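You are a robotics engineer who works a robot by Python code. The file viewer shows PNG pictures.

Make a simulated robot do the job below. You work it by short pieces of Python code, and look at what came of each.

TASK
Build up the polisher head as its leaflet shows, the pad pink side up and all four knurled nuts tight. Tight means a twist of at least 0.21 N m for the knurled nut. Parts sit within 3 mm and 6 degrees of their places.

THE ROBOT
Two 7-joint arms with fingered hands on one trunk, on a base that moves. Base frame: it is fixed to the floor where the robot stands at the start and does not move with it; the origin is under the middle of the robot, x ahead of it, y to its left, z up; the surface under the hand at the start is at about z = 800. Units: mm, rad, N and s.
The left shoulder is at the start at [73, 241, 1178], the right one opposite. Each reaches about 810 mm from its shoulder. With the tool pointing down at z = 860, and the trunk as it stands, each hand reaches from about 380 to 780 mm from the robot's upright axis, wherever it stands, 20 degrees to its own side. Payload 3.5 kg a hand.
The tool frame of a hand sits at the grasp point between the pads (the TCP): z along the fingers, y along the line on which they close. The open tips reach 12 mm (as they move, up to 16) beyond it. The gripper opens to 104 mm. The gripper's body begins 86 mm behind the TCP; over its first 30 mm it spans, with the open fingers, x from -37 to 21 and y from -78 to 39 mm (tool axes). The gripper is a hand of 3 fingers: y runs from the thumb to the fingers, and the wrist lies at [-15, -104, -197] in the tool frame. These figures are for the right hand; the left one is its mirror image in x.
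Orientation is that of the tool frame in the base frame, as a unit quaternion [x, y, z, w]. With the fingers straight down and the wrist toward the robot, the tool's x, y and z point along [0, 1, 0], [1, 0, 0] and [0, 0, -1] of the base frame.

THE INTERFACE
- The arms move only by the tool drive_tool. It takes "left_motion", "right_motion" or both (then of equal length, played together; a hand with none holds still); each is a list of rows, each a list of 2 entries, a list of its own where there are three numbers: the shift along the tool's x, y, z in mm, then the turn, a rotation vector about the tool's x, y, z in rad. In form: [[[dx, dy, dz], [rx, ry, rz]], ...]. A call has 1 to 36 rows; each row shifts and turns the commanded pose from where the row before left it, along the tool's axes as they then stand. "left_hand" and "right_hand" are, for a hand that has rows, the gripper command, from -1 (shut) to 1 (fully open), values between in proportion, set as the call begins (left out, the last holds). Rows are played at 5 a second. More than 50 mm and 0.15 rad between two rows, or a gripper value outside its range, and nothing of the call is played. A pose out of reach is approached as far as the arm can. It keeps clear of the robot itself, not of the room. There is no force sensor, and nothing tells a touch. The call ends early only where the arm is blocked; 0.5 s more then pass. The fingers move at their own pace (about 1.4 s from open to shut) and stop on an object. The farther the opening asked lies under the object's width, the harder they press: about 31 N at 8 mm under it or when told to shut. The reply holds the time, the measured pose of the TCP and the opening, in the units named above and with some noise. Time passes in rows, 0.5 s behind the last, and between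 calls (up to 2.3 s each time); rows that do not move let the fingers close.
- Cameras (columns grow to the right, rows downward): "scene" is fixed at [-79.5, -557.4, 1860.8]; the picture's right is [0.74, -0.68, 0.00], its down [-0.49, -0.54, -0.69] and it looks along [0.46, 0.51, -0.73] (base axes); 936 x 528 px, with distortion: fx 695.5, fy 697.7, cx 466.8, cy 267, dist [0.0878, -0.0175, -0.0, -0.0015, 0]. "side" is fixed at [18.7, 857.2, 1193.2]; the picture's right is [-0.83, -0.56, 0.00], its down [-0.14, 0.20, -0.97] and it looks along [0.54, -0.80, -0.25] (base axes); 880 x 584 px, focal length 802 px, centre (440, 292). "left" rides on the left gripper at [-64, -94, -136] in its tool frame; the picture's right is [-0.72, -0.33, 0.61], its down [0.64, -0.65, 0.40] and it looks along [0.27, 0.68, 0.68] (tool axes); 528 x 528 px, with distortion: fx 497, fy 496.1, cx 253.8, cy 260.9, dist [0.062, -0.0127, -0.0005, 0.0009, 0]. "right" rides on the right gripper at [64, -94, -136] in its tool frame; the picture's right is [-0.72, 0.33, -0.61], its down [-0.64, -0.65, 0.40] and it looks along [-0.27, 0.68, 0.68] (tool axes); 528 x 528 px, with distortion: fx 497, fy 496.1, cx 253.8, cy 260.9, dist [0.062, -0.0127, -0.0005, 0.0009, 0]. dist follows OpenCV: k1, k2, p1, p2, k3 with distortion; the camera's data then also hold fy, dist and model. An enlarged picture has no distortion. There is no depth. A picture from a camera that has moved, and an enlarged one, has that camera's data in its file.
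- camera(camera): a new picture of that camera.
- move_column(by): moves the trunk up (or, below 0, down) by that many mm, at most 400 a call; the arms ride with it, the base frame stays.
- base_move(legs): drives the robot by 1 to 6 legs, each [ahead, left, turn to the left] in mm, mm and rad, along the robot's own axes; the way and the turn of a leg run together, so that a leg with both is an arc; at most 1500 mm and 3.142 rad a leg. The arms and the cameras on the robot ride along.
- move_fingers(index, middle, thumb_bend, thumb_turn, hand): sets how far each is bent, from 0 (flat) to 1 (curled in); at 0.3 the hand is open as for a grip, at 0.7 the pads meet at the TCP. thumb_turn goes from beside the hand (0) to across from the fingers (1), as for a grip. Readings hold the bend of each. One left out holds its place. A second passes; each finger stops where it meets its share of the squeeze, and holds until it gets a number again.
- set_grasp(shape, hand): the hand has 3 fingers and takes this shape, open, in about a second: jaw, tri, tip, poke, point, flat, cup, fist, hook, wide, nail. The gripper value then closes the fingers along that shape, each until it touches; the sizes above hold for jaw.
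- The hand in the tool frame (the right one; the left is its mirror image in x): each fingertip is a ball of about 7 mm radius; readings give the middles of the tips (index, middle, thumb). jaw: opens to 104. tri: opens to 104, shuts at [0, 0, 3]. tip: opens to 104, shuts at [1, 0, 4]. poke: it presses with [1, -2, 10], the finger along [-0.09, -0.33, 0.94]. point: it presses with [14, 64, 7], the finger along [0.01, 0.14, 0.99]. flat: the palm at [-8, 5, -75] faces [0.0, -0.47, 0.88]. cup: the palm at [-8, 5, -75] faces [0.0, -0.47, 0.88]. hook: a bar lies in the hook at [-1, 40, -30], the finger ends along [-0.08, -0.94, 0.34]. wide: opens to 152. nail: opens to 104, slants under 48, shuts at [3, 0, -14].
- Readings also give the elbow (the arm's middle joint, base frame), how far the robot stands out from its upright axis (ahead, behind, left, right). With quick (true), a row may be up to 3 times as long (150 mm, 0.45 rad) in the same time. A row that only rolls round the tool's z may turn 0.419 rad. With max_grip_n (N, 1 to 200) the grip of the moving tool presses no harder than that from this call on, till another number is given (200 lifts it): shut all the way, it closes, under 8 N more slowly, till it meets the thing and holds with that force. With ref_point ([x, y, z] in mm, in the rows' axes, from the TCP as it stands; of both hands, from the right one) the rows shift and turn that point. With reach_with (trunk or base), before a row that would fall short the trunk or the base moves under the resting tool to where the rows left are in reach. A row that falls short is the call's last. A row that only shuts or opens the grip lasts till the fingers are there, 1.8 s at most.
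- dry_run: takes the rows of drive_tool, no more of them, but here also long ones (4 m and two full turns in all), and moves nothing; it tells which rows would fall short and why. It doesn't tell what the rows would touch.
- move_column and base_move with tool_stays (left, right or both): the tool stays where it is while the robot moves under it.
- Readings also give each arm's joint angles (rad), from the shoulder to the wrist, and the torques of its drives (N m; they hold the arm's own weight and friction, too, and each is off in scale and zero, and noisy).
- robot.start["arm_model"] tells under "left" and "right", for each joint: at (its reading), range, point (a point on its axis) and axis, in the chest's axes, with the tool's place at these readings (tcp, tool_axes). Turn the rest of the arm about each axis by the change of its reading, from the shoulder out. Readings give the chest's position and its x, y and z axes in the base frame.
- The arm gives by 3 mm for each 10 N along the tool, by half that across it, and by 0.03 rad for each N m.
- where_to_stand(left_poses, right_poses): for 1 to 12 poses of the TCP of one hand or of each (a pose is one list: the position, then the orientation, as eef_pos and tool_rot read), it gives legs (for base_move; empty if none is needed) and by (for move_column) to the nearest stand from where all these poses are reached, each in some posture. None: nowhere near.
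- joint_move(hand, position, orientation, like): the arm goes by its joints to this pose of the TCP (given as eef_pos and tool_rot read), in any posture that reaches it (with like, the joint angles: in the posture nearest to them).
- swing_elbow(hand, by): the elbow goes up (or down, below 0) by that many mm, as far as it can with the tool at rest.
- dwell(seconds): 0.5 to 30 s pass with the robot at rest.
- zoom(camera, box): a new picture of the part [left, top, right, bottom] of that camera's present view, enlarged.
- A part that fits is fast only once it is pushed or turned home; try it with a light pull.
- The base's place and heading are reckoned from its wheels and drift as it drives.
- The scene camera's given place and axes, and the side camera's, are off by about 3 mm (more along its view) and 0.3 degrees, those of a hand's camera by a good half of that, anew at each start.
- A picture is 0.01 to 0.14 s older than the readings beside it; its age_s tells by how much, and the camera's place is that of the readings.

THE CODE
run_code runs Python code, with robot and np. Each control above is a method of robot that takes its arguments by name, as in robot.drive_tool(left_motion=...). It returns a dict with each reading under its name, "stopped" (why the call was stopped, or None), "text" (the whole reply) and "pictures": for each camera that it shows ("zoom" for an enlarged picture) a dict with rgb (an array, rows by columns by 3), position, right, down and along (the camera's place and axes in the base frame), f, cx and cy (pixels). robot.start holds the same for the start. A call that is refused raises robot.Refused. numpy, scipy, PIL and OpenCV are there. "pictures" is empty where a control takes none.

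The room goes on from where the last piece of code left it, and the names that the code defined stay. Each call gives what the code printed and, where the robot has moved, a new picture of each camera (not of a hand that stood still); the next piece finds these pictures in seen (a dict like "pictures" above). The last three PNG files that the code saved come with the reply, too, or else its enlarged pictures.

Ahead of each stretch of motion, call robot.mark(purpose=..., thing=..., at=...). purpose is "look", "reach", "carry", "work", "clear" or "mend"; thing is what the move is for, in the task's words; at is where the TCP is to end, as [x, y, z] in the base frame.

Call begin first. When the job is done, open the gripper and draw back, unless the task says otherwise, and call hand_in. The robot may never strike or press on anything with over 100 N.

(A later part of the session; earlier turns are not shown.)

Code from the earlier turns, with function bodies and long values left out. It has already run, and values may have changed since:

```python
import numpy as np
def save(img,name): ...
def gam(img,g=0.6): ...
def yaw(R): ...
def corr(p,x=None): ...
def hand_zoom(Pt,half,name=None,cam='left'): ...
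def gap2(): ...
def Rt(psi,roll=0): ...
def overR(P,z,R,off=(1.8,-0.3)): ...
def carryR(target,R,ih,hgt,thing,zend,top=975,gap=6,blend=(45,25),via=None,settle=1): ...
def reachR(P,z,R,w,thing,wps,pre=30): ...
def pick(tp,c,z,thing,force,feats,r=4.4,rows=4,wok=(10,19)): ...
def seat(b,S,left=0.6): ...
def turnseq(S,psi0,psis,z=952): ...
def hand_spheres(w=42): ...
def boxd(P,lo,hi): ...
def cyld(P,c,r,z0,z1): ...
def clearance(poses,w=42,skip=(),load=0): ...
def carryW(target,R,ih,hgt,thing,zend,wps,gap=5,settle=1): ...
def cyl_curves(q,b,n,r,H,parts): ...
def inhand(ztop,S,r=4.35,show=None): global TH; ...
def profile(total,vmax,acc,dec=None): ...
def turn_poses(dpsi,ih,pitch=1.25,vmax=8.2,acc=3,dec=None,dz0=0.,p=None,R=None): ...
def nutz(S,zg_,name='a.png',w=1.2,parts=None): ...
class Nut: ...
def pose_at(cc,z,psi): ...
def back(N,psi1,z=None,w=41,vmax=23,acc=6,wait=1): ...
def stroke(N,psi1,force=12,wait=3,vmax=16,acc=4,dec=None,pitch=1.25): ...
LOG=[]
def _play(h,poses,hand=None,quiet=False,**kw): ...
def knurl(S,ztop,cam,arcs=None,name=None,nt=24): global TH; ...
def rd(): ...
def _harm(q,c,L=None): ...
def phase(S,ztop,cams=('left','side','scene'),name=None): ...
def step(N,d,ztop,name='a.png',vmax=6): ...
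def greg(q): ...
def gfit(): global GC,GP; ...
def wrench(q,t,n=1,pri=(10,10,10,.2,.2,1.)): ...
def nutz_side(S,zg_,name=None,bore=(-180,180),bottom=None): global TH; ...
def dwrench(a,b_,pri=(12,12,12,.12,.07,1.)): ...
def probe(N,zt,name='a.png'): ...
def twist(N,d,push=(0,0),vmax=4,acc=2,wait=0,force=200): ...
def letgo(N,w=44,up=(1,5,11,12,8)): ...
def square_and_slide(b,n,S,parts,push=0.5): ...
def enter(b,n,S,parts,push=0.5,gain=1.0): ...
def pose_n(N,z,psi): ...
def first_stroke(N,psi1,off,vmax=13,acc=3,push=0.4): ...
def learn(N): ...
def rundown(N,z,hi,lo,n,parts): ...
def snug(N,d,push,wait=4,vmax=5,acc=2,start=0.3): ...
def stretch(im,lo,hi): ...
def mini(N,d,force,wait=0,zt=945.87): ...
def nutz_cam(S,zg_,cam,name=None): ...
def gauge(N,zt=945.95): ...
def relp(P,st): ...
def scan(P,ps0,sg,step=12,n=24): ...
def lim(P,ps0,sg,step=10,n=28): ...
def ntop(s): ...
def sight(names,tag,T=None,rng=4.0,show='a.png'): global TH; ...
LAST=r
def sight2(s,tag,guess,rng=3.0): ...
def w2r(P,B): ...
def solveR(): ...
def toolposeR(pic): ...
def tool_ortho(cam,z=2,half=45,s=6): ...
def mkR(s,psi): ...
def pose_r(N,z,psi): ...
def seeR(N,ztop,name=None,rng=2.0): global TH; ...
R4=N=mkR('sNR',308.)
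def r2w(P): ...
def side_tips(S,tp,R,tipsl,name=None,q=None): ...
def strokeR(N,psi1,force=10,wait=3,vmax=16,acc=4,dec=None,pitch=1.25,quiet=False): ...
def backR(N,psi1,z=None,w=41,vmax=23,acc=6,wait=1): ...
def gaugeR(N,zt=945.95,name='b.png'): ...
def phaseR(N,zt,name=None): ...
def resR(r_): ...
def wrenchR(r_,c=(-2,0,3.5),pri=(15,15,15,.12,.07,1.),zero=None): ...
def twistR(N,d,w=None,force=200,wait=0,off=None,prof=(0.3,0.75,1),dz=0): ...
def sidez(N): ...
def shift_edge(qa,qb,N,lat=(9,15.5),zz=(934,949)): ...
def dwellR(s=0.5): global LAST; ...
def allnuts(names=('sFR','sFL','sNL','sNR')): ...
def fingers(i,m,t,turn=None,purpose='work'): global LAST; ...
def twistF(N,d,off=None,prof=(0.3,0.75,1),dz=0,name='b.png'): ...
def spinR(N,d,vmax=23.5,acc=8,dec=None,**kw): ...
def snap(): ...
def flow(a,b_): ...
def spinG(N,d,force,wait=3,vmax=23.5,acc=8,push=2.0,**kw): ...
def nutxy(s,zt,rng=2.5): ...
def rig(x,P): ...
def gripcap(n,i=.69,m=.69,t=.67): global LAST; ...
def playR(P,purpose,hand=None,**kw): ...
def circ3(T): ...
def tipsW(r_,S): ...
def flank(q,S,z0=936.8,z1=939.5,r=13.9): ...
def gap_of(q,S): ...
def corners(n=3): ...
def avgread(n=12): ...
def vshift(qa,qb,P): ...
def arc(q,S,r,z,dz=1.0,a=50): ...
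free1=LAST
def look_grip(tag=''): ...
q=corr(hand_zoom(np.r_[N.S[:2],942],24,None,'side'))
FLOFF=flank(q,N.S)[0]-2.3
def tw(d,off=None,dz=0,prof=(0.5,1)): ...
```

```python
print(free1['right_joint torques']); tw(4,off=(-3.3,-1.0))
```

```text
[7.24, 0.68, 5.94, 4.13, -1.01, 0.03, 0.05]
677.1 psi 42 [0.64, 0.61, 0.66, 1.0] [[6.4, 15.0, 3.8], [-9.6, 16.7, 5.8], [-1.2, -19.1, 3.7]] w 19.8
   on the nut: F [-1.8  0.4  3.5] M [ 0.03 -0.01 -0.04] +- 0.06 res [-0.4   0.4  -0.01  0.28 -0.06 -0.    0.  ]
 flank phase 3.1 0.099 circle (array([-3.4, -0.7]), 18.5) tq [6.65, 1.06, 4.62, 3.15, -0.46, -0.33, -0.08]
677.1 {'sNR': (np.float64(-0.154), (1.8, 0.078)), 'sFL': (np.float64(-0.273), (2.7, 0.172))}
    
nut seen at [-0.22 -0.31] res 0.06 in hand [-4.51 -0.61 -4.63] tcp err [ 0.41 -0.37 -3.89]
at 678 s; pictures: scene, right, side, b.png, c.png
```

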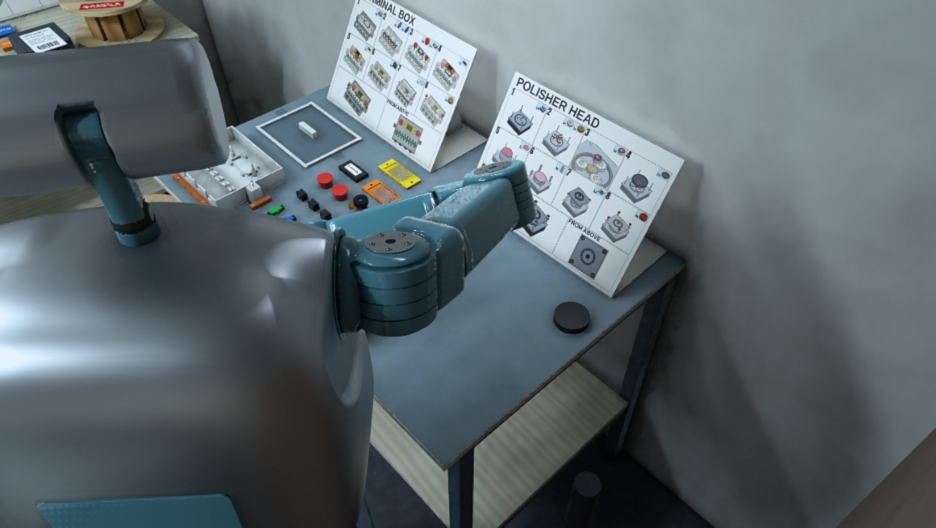

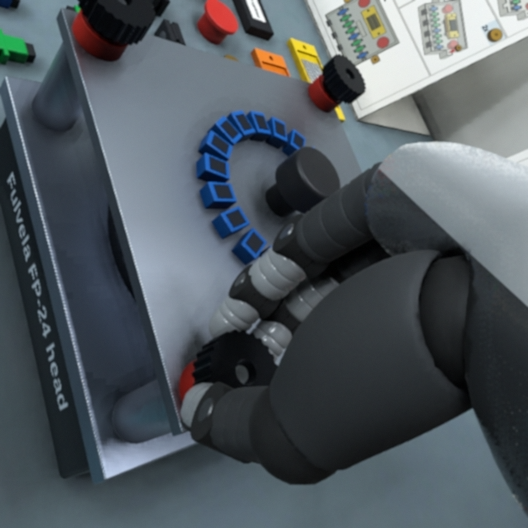

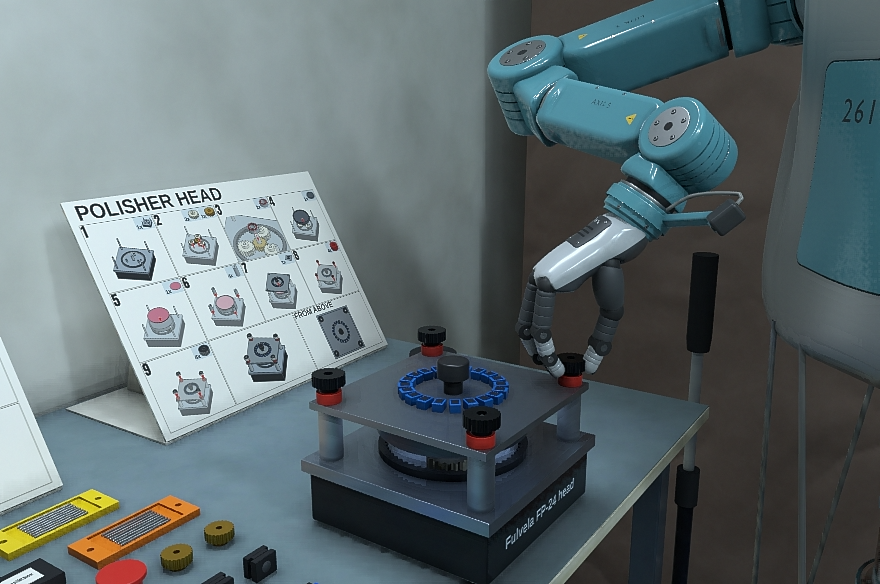

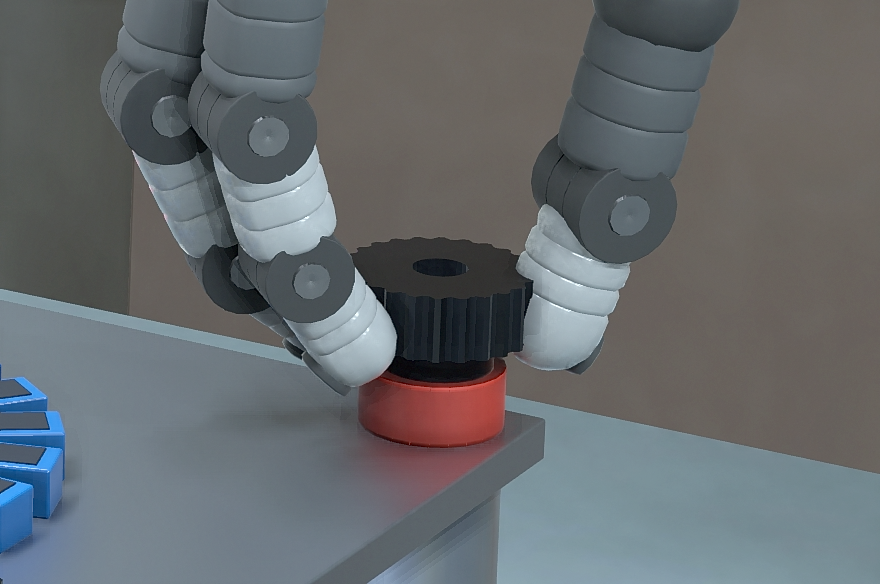

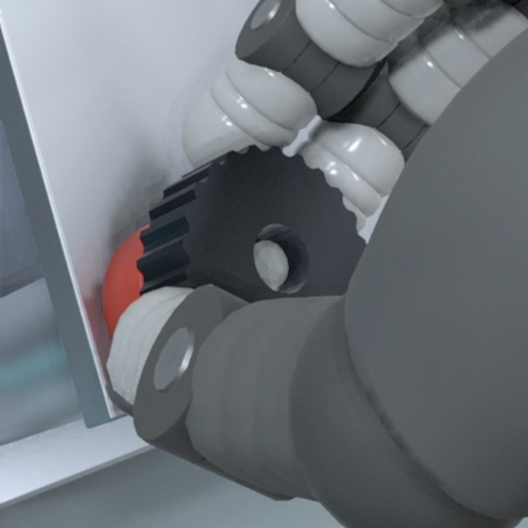

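```python
for r_ in LOG:
    if 335<r_['clock']<460 and 'left_joint torques' in r_:
        print(r_['clock'],'yaw',round(yaw(r_['cmd'][1])),'h',None if r_['hand'] is None else round(r_['hand'],2),r_['left_bend'][:3],'w',r_['left_gripper_width'],'err',(np.array(r_['left_eef_pos'])-r_['cmd'][0]).round(1),end=' '); wrench(r_['left_joint angles'],r_['left_joint torques'],pri=(12,12,12,.12,.07,1.))
print(LAST.keys()); print(LAST['text'])
```

```text
9.9  2.  -1.2] M [-0.07  0.1   0.25] +- 0.05  r [ 0.44 -4.23  1.67  1.93  2.36  0.55 -0.62]
364.4 yaw -180 h -0.21 [0.54, 0.54, 0.53] w 42.6 err [-1.5 -1.   0.8]    on the nut (tool axes): F [-0.1  0.3  0.1] M [-0.    0.01  0.  ] +- 0.05  r [-0.03  0.19 -0.14  0.07  0.02 -0.05  0.  ]
367.9 yaw 25 h -0.21 [0.54, 0.54, 0.53] w 43.0 err [-0.9 -0.4  0.4]    on the nut (tool axes): F [ 0.3 -0.1  0.2] M [-0.02  0.01 -0.01] +- 0.05  r [-0.18 -0.14 -0.16 -0.07  0.03 -0.07 -0.01]
371.3 yaw 12 h -1 [0.64, 0.65, 0.62] w 18.1 err [-0.9 -0.4  1.5]    on the nut (tool axes): F [ 0.3 -0.5  0.4] M [ 0.09 -0.01  0.19] +- 0.05  r [-0.27  0.22 -0.27  0.01  0.22  0.09 -0.17]
372.6 yaw 0 h -1 [0.68, 0.64, 0.62] w 17.3 err [-1.6 -1.1  0.3]    on the nut (tool axes): F [ 3.5 -0.7 -1.3] M [-0.05  0.01  0.32] +- 0.05  r [ 0.23  1.28 -0.32 -0.36 -0.29 -0.59 -0.39]
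373.8 yaw -12 h -1 [0.72, 0.62, 0.62] w 16.6 err [-6.3 -8.6 -0.7]    on the nut (tool axes): F [13.1  5.3 -1.3] M [-0.25  0.06  0.28] +- 0.05  r [ 3.69  5.97  0.31 -4.57 -2.39 -2.3  -0.66]
375.6 yaw -12 h -0.15 [0.53, 0.53, 0.53] w 44.9 err [-2.4  0.5  0.4]    on the nut (tool axes): F [ 0.1 -1.1 -1.1] M [ 0.04 -0.03  0.08] +- 0.05  r [ 0.23  0.52  0.07  0.11  0.15  0.04 -0.05]
378.1 yaw -5 h -0.19 [0.54, 0.54, 0.53] w 42.7 err [-0.9 -0.1  1.6]    on the nut (tool axes): F [-0.3  0.2  1. ] M [-0.07 -0.01 -0.02] +- 0.05  r [-0.99  0.62 -0.06 -0.05 -0.07  0.05  0.03]
379.2 yaw -5 h None [0.54, 0.54, 0.54] w 42.7 err [-0.7 -0.7 -1.7]    on the nut (tool axes): F [-0.  -0.7  0.5] M [0.08 0.   0.04] +- 0.05  r [-0.62  0.14 -0.06  0.12  0.28  0.13 -0.05]
381.0 yaw -5 h -1 [0.64, 0.63, 0.62] w 19.4 err [-0.9 -0.8 -1.6]    on the nut (tool axes): F [ 0.6 -0.3  1.6] M [0.05 0.03 0.02] +- 0.05  r [-1.05 -0.13 -0.15 -0.54  0.35 -0.08 -0.08]
384.5 yaw 8 h None [0.65, 0.63, 0.62] w 18.2 err [-0.8  0.3 -0.9]    on the nut (tool axes): F [-0.2  0.2 -0.3] M [-0.01  0.01 -0.03] +- 0.05  r [-0.13 -0.18  0.35  0.07 -0.06  0.04  0.03]
385.4 yaw 8 h None [0.65, 0.64, 0.62] w 19.0 err [ 0.4 -0.2  0.2]    on the nut (tool axes): F [ 0.6 -0.2 -0.7] M [-0.02  0.03  0.02] +- 0.05  r [ 0.4  -0.21  0.07  0.01 -0.13 -0.12 -0.05]
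387.2 yaw 8 h None [0.65, 0.64, 0.62] w 19.0 err [ 0.3 -1.3  0.8]    on the nut (tool axes): F [-1.  -2.1 -0.6] M [-0.01 -0.01 -0.05] +- 0.05  r [-1.18 -0.17  0.01  0.86  0.35  0.11  0.06]
391.0 yaw -160 h None [0.64, 0.64, 0.62] w 17.5 err [-0.6  0.3  1.1]    on the nut (tool axes): F [3.8 0.2 0.3] M [-0.01  0.06 -0.05] +- 0.05  r [ 0.56 -0.84  0.44  0.85  0.92  0.37 -0.14]
396.1 yaw 132 h -0.21 [0.54, 0.55, 0.55] w 41.1 err [-0.3  0.3  0.7]    on the nut (tool axes): F [ 0.1 -0.2 -0.4] M [-0.01  0.01  0.04] +- 0.05  r [ 0.32 -0.27 -0.01 -0.09  0.01 -0.   -0.04]
402.3 yaw -165 h -1 [0.63, 0.63, 0.62] w 20.7 err [-1.7 -0.2  0.2]    on the nut (tool axes): F [ 4.2 -1.2  0.1] M [-0.01  0.05  0.01] +- 0.05  r [ 1.08 -1.56  0.45  0.45  0.93  0.56 -0.22]
407.7 yaw 132 h -0.21 [0.54, 0.54, 0.55] w 40.3 err [ 0.2 -0.8  0.3]    on the nut (tool axes): F [ 0.3  0.2 -0.2] M [ 0.02 -0.01 -0.05] +- 0.05  r [ 0.02  0.44 -0.05  0.39  0.05 -0.06  0.04]
414.1 yaw -165 h -1 [0.62, 0.64, 0.62] w 19.9 err [ 0.1 -1.   0.1]    on the nut (tool axes): F [ 1.5  0.8 -0.5] M [-0.    0.02  0.06] +- 0.05  r [ 0.34 -0.52 -0.11  0.43  0.42 -0.09 -0.11]
419.4 yaw 132 h -0.21 [0.55, 0.54, 0.55] w 39.1 err [-1.6 -0.3 -1.1]    on the nut (tool axes): F [-0.3 -0.5 -1.1] M [ 0.   -0.    0.05] +- 0.05  r [ 0.9  -0.14  0.14  0.12 -0.08  0.03 -0.02]
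424.9 yaw -165 h -1 [0.63, 0.62, 0.62] w 21.2 err [-0.7  0.5  0.3]    on the nut (tool axes): F [6.3 1.1 2.3] M [-0.02  0.06 -0.04] +- 0.05  r [-0.48 -2.61  0.54  1.19  1.51  0.49 -0.25]
430.6 yaw 138 h -0.21 [0.55, 0.54, 0.54] w 40.8 err [-0.6 -0.9 -0.5]    on the nut (tool axes): F [-0.6  0.  -0.8] M [0.05 0.01 0.1 ] +- 0.05  r [ 0.88  0.69 -0.1   0.25 -0.15  0.02 -0.05]
435.8 yaw 3 h -1 [0.64, 0.64, 0.62] w 18.2 err [-1.3 -1.4 -2.3]    on the nut (tool axes): F [1.9 1.8 0.4] M [-0.01 -0.04  0.27] +- 0.05  r [ 0.67  1.15  0.11 -1.07 -0.44 -0.1  -0.25]
437.5 yaw -10 h -1 [0.7, 0.7, 0.73] w 7.1 err [ 4.1 -7.8  0.7]    on the nut (tool axes): F [10.3 -9.6 -1.5] M [-0.02  0.03 -0.08] +- 0.05  r [-3.42  6.06 -3.03 -3.23 -0.37 -2.9  -0.42]
439.5 yaw 25 h -0.17 [0.54, 0.53, 0.52] w 44.6 err [ 0.9  0.5 -1.3]    on the nut (tool axes): F [0.2 0.4 0. ] M [0.01 0.01 0.03] +- 0.05  r [-0.39 -0.04  0.23 -0.21 -0.05 -0.04 -0.03]
442.0 yaw 5 h -1 [0.63, 0.65, 0.62] w 18.3 err [-0.2  0.1 -1.1]    on the nut (tool axes): F [-0.6  0.8 -0. ] M [ 0.02 -0.04  0.15] +- 0.05  r [ 0.5   0.13  0.35 -0.06 -0.07  0.31 -0.07]
443.1 yaw -5 h -1 [0.69, 0.67, 0.65] w 13.6 err [ 1.4 -7.2 -0.5]    on the nut (tool axes): F [ 8.2 -2.8 -2.4] M [-0.    0.03 -0.09] +- 0.05  r [ 0.    3.74 -0.7  -2.93 -0.63 -1.81 -0.26]
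446.0 yaw 25 h -0.21 [0.54, 0.54, 0.53] w 41.4 err [-0.1 -0.2 -1.2]    on the nut (tool axes): F [ 0.2 -0.3  0.2] M [ 0.06  0.01 -0.01] +- 0.05  r [-0.72 -0.07  0.11 -0.2   0.16 -0.03 -0.01]
449.6 yaw 4 h -1 [0.63, 0.65, 0.61] w 16.2 err [ 2.3 -6.1 -2.1]    on the nut (tool axes): F [ 8.9 -3.9 -3. ] M [ 0.01 -0.01 -0.02] +- 0.05  r [-0.26  4.57 -1.41 -2.77 -0.29 -1.98 -0.33]
451.3 yaw 30 h -0.27 [0.55, 0.55, 0.54] w 39.0 err [ 0.3  0.2 -1.5]    on the nut (tool axes): F [ 0.2 -0.   0. ] M [ 0.04  0.01 -0.03] +- 0.05  r [-0.71 -0.02  0.26 -0.27  0.08 -0.08  0.01]
453.6 yaw 24 h -1 [0.64, 0.63, 0.61] w 20.7 err [ 0.9  0.  -1.8]    on the nut (tool axes): F [-0.7 -1.1 -0. ] M [ 0.05 -0.02  0.03] +- 0.05  r [-0.14 -0.09 -0.03  0.44  0.25  0.24 -0.  ]
454.5 yaw 18 h -1 [0.64, 0.63, 0.61] w 20.1 err [ 0.6  0.4 -1.8]    on the nut (tool axes): F [-1.  -1.5 -0.2] M [ 0.04 -0.02  0.06] +- 0.05  r [-0.64 -0.12  0.08  0.68  0.29  0.3  -0.01]
455.6 yaw 12 h -1 [0.64, 0.63, 0.61] w 19.9 err [-0.6 -0.8 -0.6]    on the nut (tool axes): F [ 1.5 -2.  -0.4] M [ 0.02 -0.03  0.19] +- 0.05  r [-0.61  1.18 -0.71  0.07  0.17 -0.2  -0.21]
456.7 yaw 6 h -1 [0.7, 0.65, 0.63] w 15.5 err [-0.6 -3.7 -0.2]    on the nut (tool axes): F [5.1 1.5 0.9] M [-0.06  0.02  0.03] +- 0.05  r [-0.74  2.17 -0.47 -2.03 -0.6  -1.08 -0.21]
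457.3 yaw 6 h None [0.71, 0.64, 0.64] w 13.1 err [-0.8 -4.2 -0.5]    on the nut (tool axes): F [ 5.6 -0.5 -1.1] M [-0.02 -0.02  0.04] +- 0.05  r [ 0.07  3.22 -0.6  -2.   -0.4  -1.13 -0.22]
dict_keys(['stopped', 'text', 'clock', 'left_eef_pos', 'left_tool_rot', 'left_gripper_width', 'left_shape', 'left_bend', 'left_fingertips', 'left_joint angles', 'left_joint torques', 'left_elbow', 'right_eef_pos', 'right_tool_rot', 'right_gripper_width', 'right_shape', 'right_bend', 'right_fingertips', 'right_joint angles', 'right_joint torques', 'right_elbow', "right joints allow a turn about the tool's z of", 'trunk travel left (down, up)', 'robot x, y, heading', 'stands out', 'chest position', 'chest axes', 'pictures'])
clock: 677.1
left_eef_pos: [-98.3, 597.9, 1112.1]
left_tool_rot: [0.986, 0.167, -0.001, -0.003]
left_gripper_width: 42.6
left_shape: jaw
left_bend: [0.54, 0.54, 0.54, 1.0]
left_fingertips: [[-6.7, 28.2, 4.3], [10.7, 27.7, 3.7], [0.0, -28.6, 2.6]]
left_joint angles: [2.094, 1.168, -2.192, 1.204, 2.351, -1.789, -2.1]
left_joint torques: [10.42, -4.16, 2.75, -0.83, 0.64, -0.24, 0.1]
left_elbow: [-270.9, 465.2, 1339.3]
right_eef_pos: [313.7, 201.1, 942.7]
right_tool_rot: [0.407, 0.913, -0.001, 0.003]
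right_gripper_width: 19.8
right_shape: fingers
right_bend: [0.64, 0.61, 0.66, 1.0]
right_fingertips: [[6.4, 15.0, 3.8], [-9.6, 16.7, 5.8], [-1.2, -19.1, 3.7]]
right_joint angles: [1.304, 0.557, -1.866, 2.3, 0.445, -1.686, 1.963]
right_joint torques: [6.65, 1.06, 4.62, 3.15, -0.46, -0.33, -0.08]
right_elbow: [480.0, -18.4, 1193.4]
right joints allow a turn about the tool's z of: [1.047, -1.396]
trunk travel left (down, up): [-387.0, 367.0]
robot x, y, heading: [-1.4, 4.4, 0.86]
stands out: [501.0, 240.0, 608.0, 443.0]
chest position: [16.8, 18.1, 1293.8]
chest axes: [[0.6501, 0.7568, -0.0683], [-0.7585, 0.6516, 0.0], [0.0445, 0.0518, 0.9977]]
at 678 s; pictures: none, as the robot has not moved
```

```python
for r_ in LOG:
    if 340<r_['clock']<364 and 'left_joint torques' in r_:
        print(r_['clock'],'yaw',round(yaw(r_['cmd'][1])),r_['left_bend'][:3],'w',r_['left_gripper_width'],'cmd',r_['cmd'][0].round(1),end=' '); wrench(r_['left_joint angles'],r_['left_joint torques'],pri=(12,12,12,.12,.07,1.))
```

```text
342.7 yaw -165 [0.63, 0.64, 0.61] w 22.1 cmd [479.5 192.  943.8]    on the nut (tool axes): F [7.8 0.3 0.8] M [-0.1   0.07  0.01] +- 0.05  r [ 0.59 -3.09  1.27  0.65  1.57  1.11 -0.36]
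347.9 yaw 70 [0.54, 0.55, 0.55] w 41.4 cmd [481.7 192.3 943.8]    on the nut (tool axes): F [ 0.3 -0.3 -0.4] M [ 0.02  0.01 -0.02] +- 0.05  r [-0.15 -0.16  0.22 -0.1   0.11 -0.02 -0.01]
351.4 yaw -5 [0.65, 0.63, 0.63] w 17.5 cmd [479.7 190.  943.7]    on the nut (tool axes): F [-0.6  2.5  0.6] M [ 0.02 -0.03  0.11] +- 0.05  r [ 0.94  0.19  0.47 -0.53 -0.35  0.24 -0.02]
352.9 yaw -29 [0.65, 0.63, 0.63] w 17.1 cmd [479.2 191.1 943.8]    on the nut (tool axes): F [ 2.5  0.8 -1.1] M [-0.04 -0.02  0.03] +- 0.05  r [ 1.31  1.27  0.4  -1.2  -0.39 -0.29 -0.08]
354.0 yaw -43 [0.65, 0.63, 0.63] w 17.0 cmd [478.8 191.4 943.8]    on the nut (tool axes): F [ 2.7  2.5 -0.1] M [-0.03 -0.03  0.12] +- 0.06  r [ 1.85  0.21  0.7  -1.54 -0.38  0.23 -0.16]
355.2 yaw -55 [0.65, 0.63, 0.63] w 17.1 cmd [479.5 190.9 943.8]    on the nut (tool axes): F [5.5 5.1 1.5] M [-0.    0.03 -0.01] +- 0.06  r [ 1.94  0.16  1.74 -1.93 -0.72  1.01 -0.15]
356.9 yaw -80 [0.65, 0.63, 0.63] w 17.1 cmd [477.5 191.3 943.7]    on the nut (tool axes): F [2.9 3.5 1.7] M [-0.01  0.    0.03] +- 0.05  r [ 1.17 -1.34  0.43 -0.1   0.02  0.86 -0.11]
358.5 yaw -108 [0.65, 0.64, 0.63] w 17.1 cmd [476.9 192.2 943.9]    on the nut (tool axes): F [ 1.5  2.1 -2.1] M [-0.07  0.02  0.13] +- 0.05  r [ 1.87 -0.85  0.7   0.85  0.69  0.3  -0.14]
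359.7 yaw -120 [0.65, 0.64, 0.62] w 17.3 cmd [477.1 192.5 943.9]    on the nut (tool axes): F [ 3.3  2.9 -1.2] M [-0.16  0.03  0.26] +- 0.05  r [ 0.96 -1.79  1.18  0.62  0.95  0.46 -0.32]
361.2 yaw -145 [0.64, 0.64, 0.62] w 17.3 cmd [477.7 193.  943.8]    on the nut (tool axes): F [ 4.6  1.9 -1.9] M [-0.13  0.06  0.25] +- 0.05  r [ 1.79 -2.03  0.77  0.76  1.21  0.43 -0.39]
363.1 yaw -180 [0.67, 0.63, 0.63] w 17.0 cmd [479.2 192.6 943.8]    on the nut (tool axes): F [ 9.9  2.  -1.2] M [-0.07  0.1   0.25] +- 0.05  r [ 0.44 -4.23  1.67  1.93  2.36  0.55 -0.62]
at 678 s; pictures: none, as the robot has not moved
```

```python
allnuts()
qa=hand_zoom(np.r_[N.S[:2],942],24,None,'side')
dwellR(0.5); print(LAST['right_bend'],LAST['right_fingertips']); look_grip(); allnuts()
qb=hand_zoom(np.r_[N.S[:2],942],24,None,'side'); save(np.clip(128+3*(qb['rgb'].astype(int)-qa['rgb']),0,255).astype('u1'),'d.png')
```

```text
677.1 {'sFR': (np.float64(-0.264), (3.3, 0.174)), 'sFL': (np.float64(-0.268), (2.7, 0.169)), 'sNL': (np.float64(-0.131), (10.3, 0.18)), 'sNR': (np.float64(-0.196), (1.8, 0.087))}
[0.64, 0.66, 0.63, 1.0] [[6.4, 15.0, 3.8], [-13.1, 13.1, 4.0], [-0.1, -17.1, 2.9]]
   on the nut: F [-1.1  1.5 -0. ] M [ 0.06  0.   -0.04] +- 0.06 res [-0.48 -0.33 -0.12  0.2  -0.07 -0.04  0.  ]
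 flank phase 4.1 0.097 circle (array([-2., -0.]), 17.2) tq [8.25, 1.57, 6.07, 3.37, -1.06, -0.34, -0.01]
678.9 {'sNR': (np.float64(-0.204), (1.9, 0.101)), 'sFL': (np.float64(-0.267), (2.7, 0.17))}
    
nut seen at [1.04 0.65] res 0.09 in hand [-4.89 -0.68 -3.96] tcp err [ 1.46  0.93 -3.21]
678.9 {'sFR': (np.float64(-0.262), (3.3, 0.175)), 'sFL': (np.float64(-0.269), (2.7, 0.17)), 'sNL': (np.float64(-0.127), (10.4, 0.183)), 'sNR': (np.float64(-0.2), (1.8, 0.093))}
at 679 s; pictures: scene, side, b.png, c.png, d.png
```

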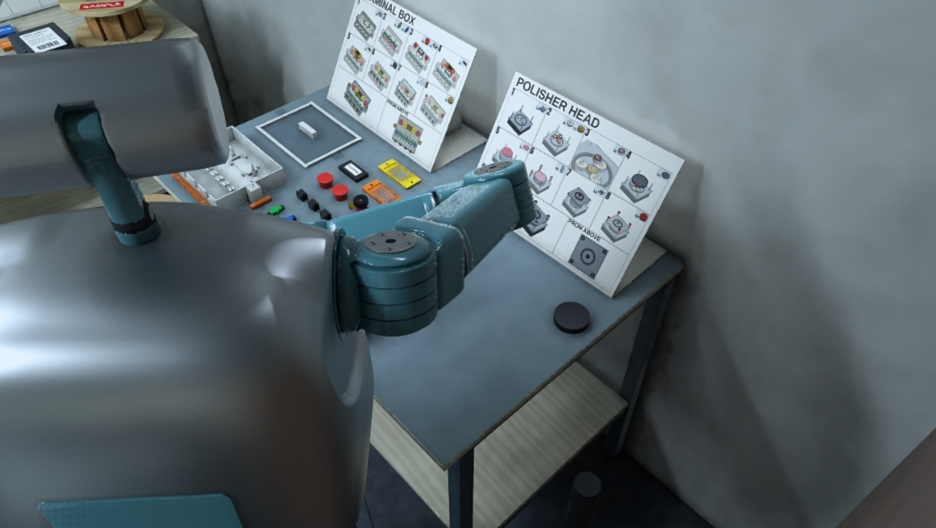

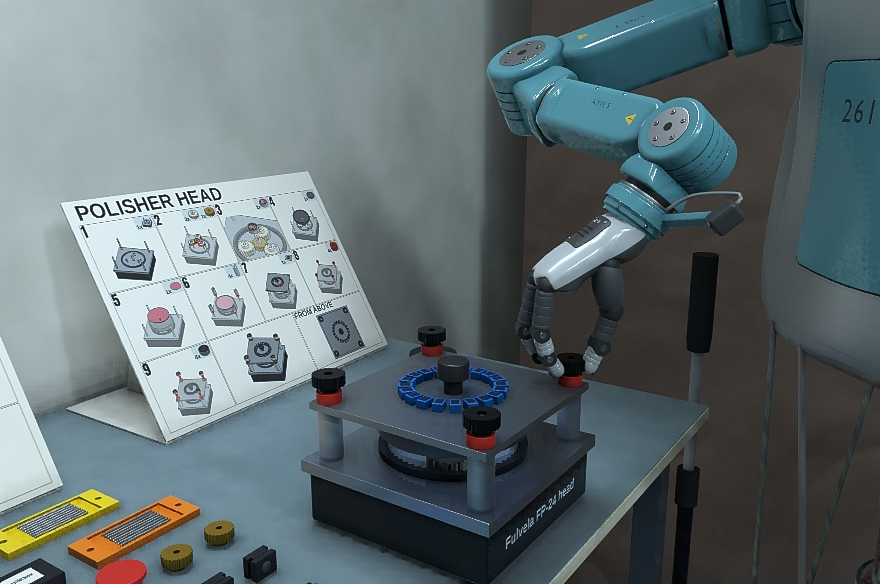

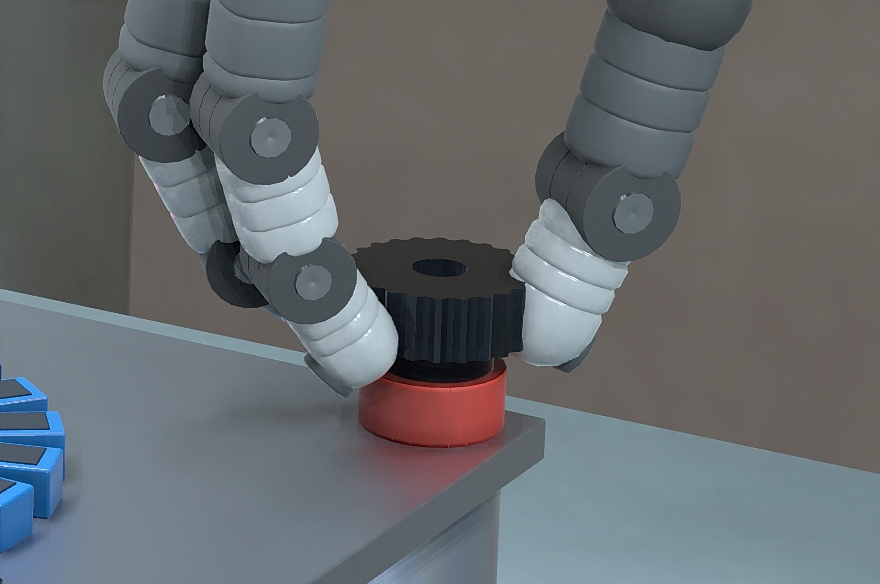

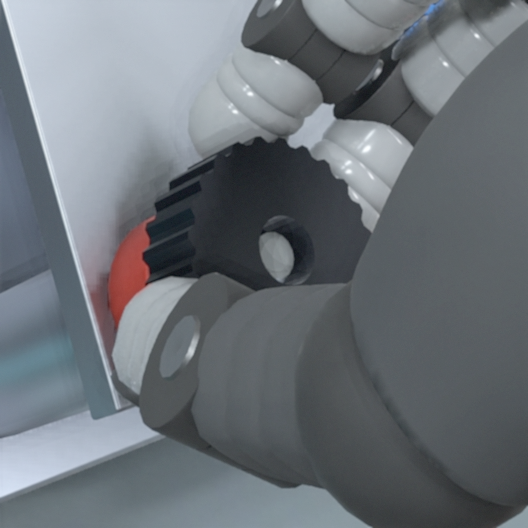

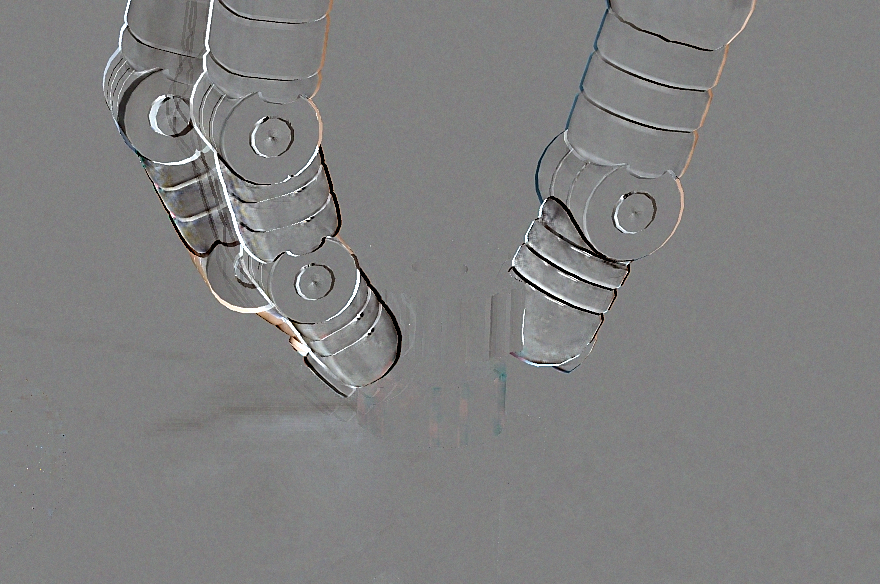

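```python
fingers(.56,.665,.635); look_grip(); allnuts()
```

```text
679.9 [0.56, 0.66, 0.63, 1.0] [[6.3, 25.4, 4.0], [-12.7, 12.3, 4.2], [-0.1, -17.8, 3.0]] w 28.0 err [ 2.1  0.9 -1.2]
   on the nut: F [-0.9 -2.3  1.6] M [ 0.02 -0.    0.01] +- 0.06 res [-0.42  0.07  0.14  0.06 -0.03 -0.01 -0.  ]
 flank phase 1.9 0.033 circle (array([7.6, 3.1]), 22.3) tq [6.43, 0.53, 4.72, 4.47, -0.3, 0.0, -0.01]
679.9 {'sNR': (np.float64(-0.202), (2.1, 0.126)), 'sFL': (np.float64(-0.273), (2.7, 0.169))}
    
nut seen at [-0.68 -0.57] res 0.05 in hand [-3.79 -3.02 -5.47] tcp err [ 2.22  0.46 -4.71]
679.9 {'sFR': (np.float64(-0.265), (3.3, 0.174)), 'sFL': (np.float64(-0.274), (2.7, 0.173)), 'sNL': (np.float64(-0.133), (10.3, 0.179)), 'sNR': (np.float64(-0.197), (2.1, 0.126))}
at 680 s; pictures: scene, right, side, b.png, c.png
```

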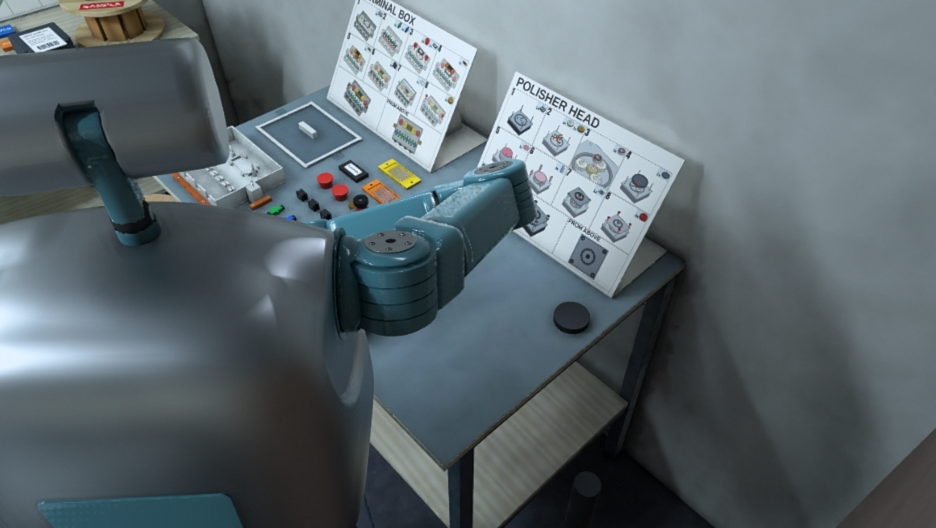

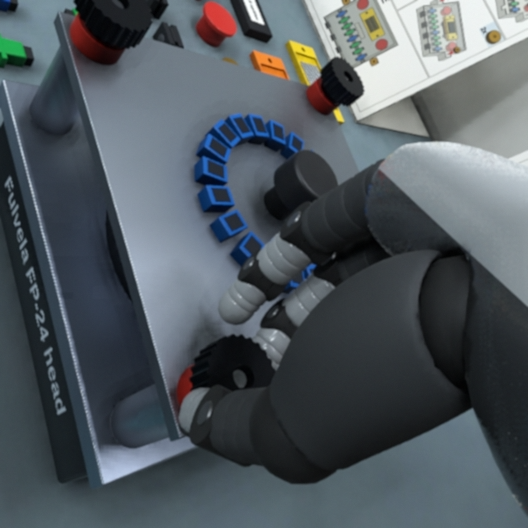

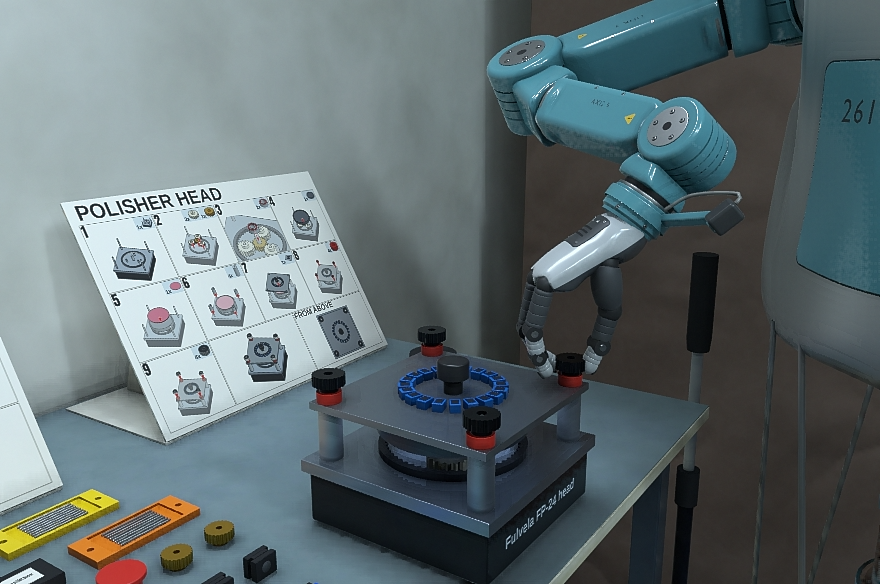

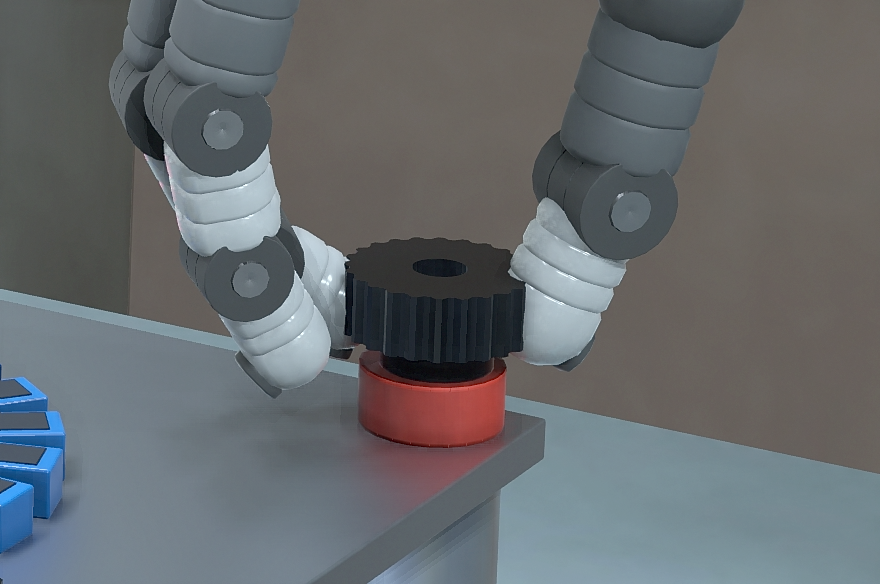

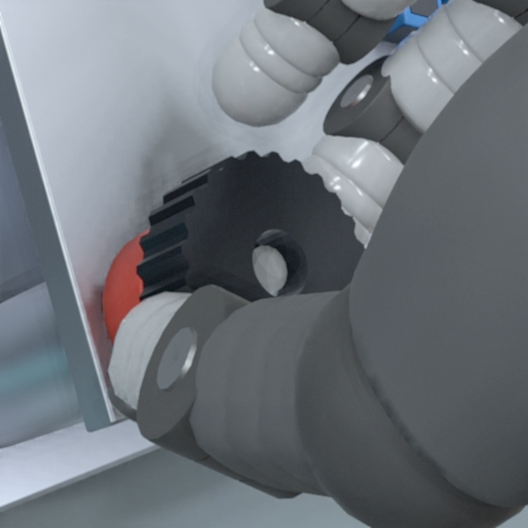

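```python
tw(5,off=(-4.0,-1.0))
```

```text
680.6 psi 37 [0.56, 0.66, 0.62, 1.0] [[6.3, 25.4, 4.0], [-12.7, 12.3, 4.2], [-1.1, -17.9, 3.2]] w 28.3
   on the nut: F [-1.9 -4.3  0.6] M [ 0.09 -0.    0.08] +- 0.06 res [-0.86 -0.35 -0.12  0.3  -0.15 -0.05  0.  ]
 flank phase 1.6 0.03 circle (array([7.8, 2.9]), 22.6) tq [6.33, 0.8, 4.71, 4.84, 0.26, 0.0, -0.01]
680.6 {'sNR': (np.float64(-0.201), (2.2, 0.124)), 'sFL': (np.float64(-0.272), (2.7, 0.169))}
    
nut seen at [0.78 0.54] res 0.07 in hand [-5.6  -0.82 -2.82] tcp err [ 1.35  1.02 -2.09]
at 681 s; pictures: scene, right, side, b.png, c.png
```

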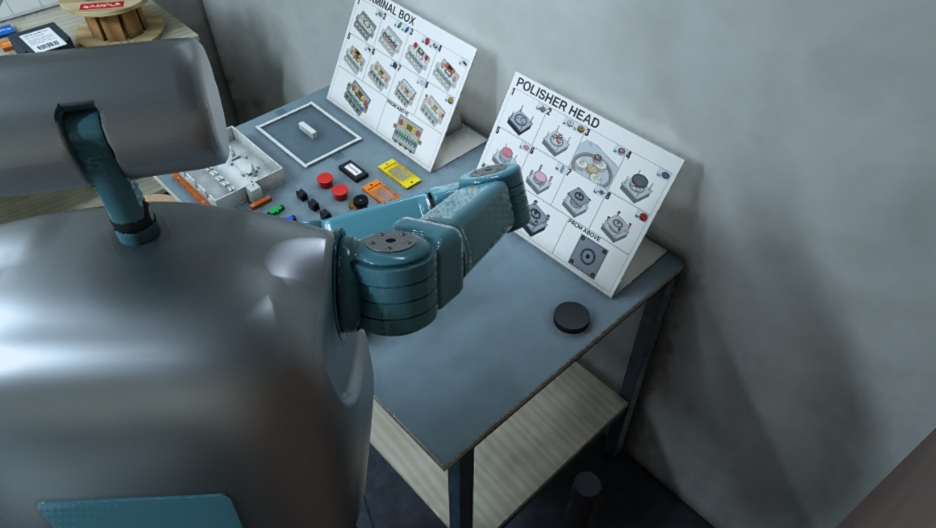

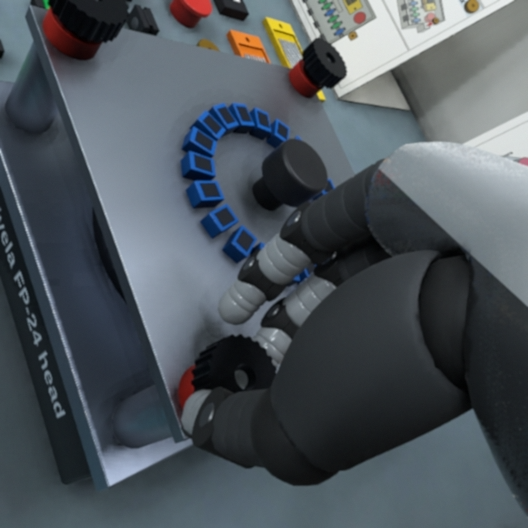

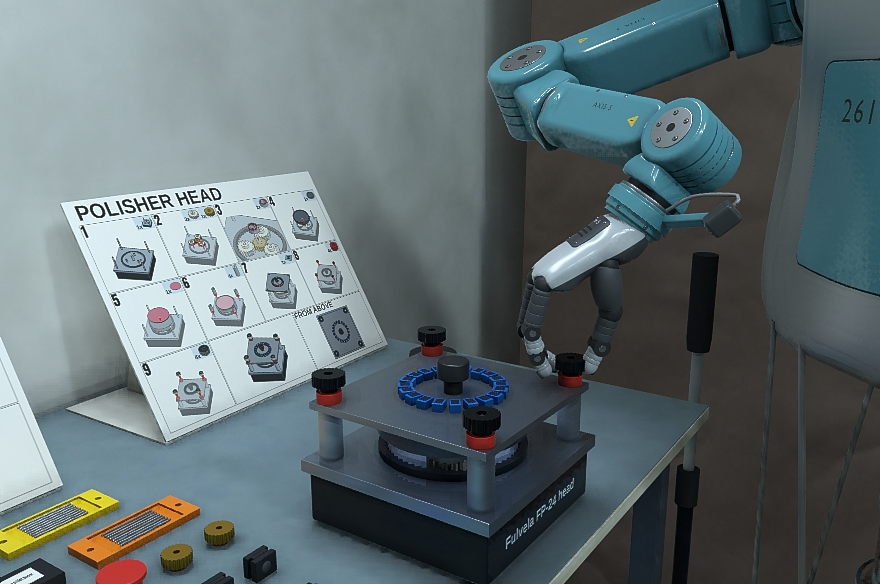

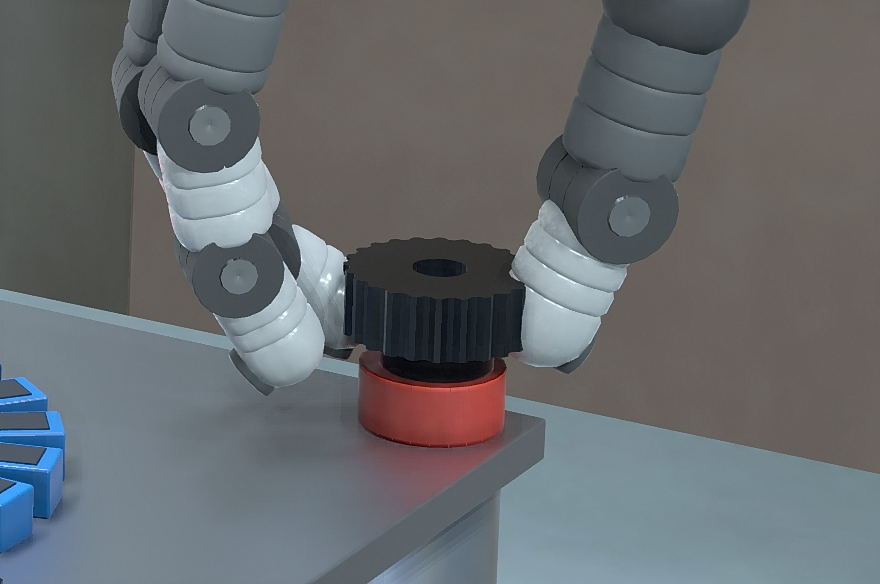

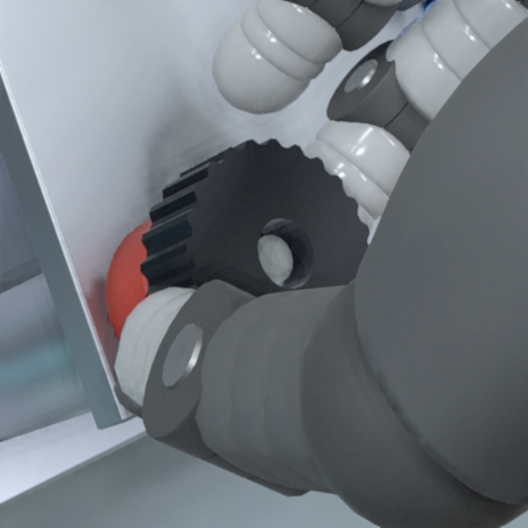

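```python
tw(5,off=(-5.0,-0.8))
```

```text
681.2 psi 32 [0.56, 0.65, 0.62, 1.0] [[6.3, 25.4, 4.0], [-11.9, 12.6, 3.5], [-3.5, -18.7, 2.2]] w 28.5
   on the nut: F [-1.1 -5.3 -1.8] M [ 0.08 -0.01  0.14] +- 0.06 res [-0.29 -0.31 -0.36  0.32 -0.11 -0.03  0.  ]
 flank phase 1.9 0.021 circle (array([9.5, 1.6]), 24.1) tq [6.22, -0.14, 5.73, 5.43, 0.09, 0.15, 0.07]
681.2 {'sNR': (np.float64(-0.206), (2.2, 0.121)), 'sFL': (np.float64(-0.273), (2.7, 0.168))}
    
nut seen at [-1.93 -0.03] res 0.06 in hand [-5.77 -2.38 -4.91] tcp err [ 0.71  0.8  -4.2 ]
at 681 s; pictures: scene, right, side, b.png, c.png
```

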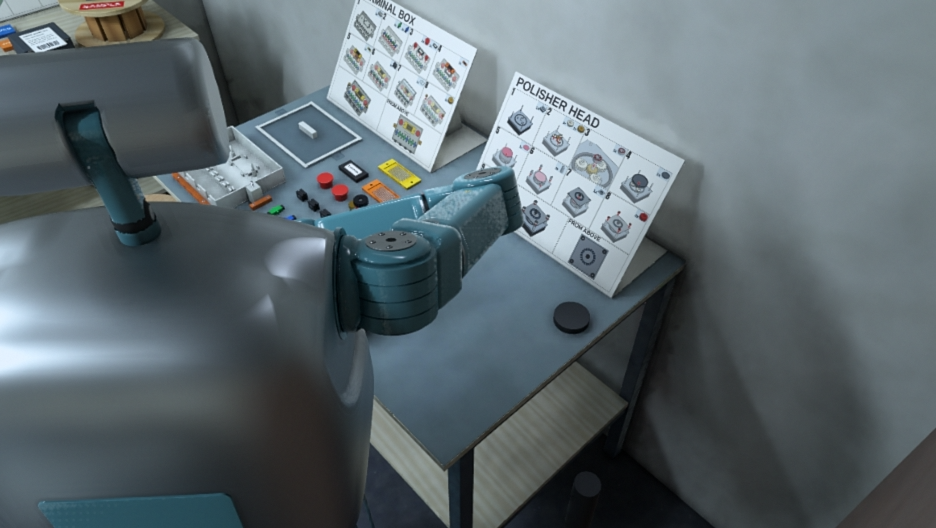

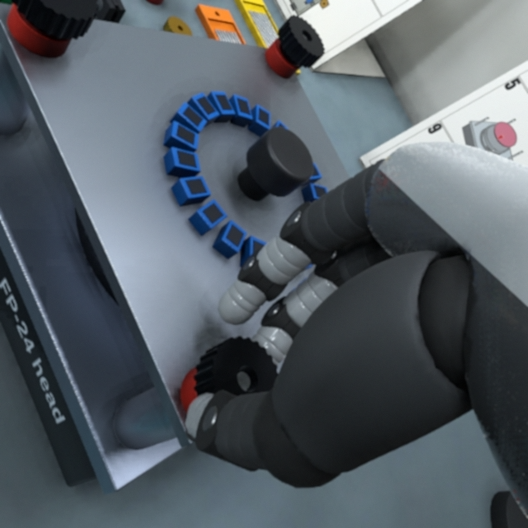

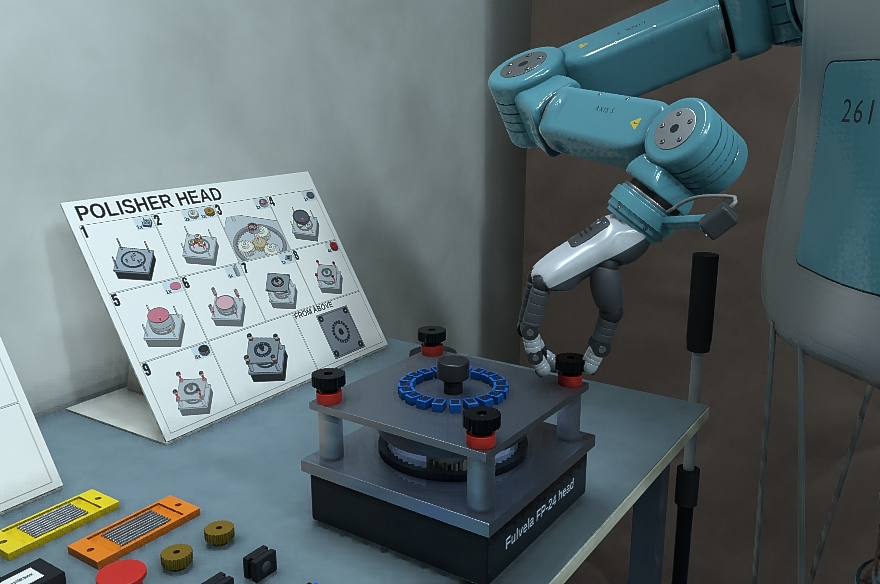

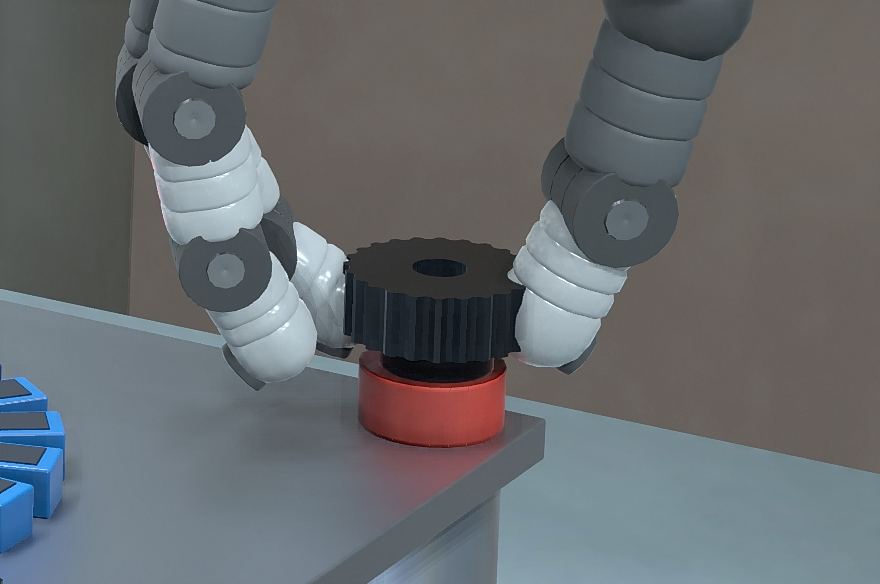

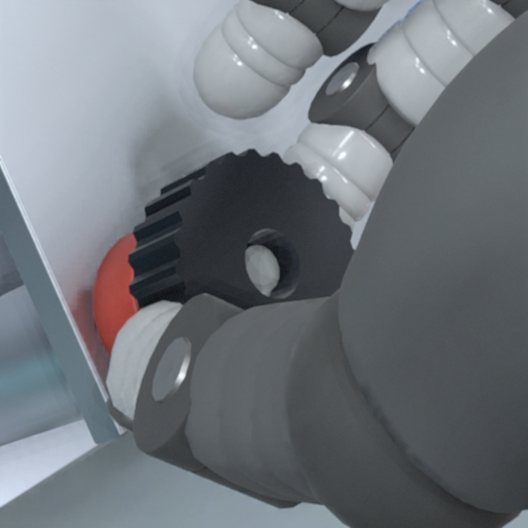

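```python
tw(4,off=(-5.8,-1.2))
```

```text
682.1 psi 28 [0.56, 0.65, 0.62, 1.0] [[6.3, 25.4, 4.0], [-10.4, 13.1, 3.7], [-3.5, -18.7, 2.2]] w 29.0
   on the nut: F [-0.  -3.1 -1.8] M [0.07 0.   0.04] +- 0.06 res [-0.74 -0.42 -0.01  0.13 -0.08 -0.05 -0.  ]
 flank phase 0.8 0.016 circle (array([11.3,  1.2]), 24.8) tq [7.64, -0.14, 6.03, 5.08, -0.45, 0.18, 0.06]
682.1 {'sNR': (np.float64(-0.199), (2.1, 0.124)), 'sFL': (np.float64(-0.269), (2.7, 0.172))}
    
nut seen at [ 0.35 -0.14] res 0.05 in hand [-6.95 -1.63 -4.65] tcp err [ 1.89  0.42 -3.96]
at 682 s; pictures: scene, right, side, b.png, c.png
```

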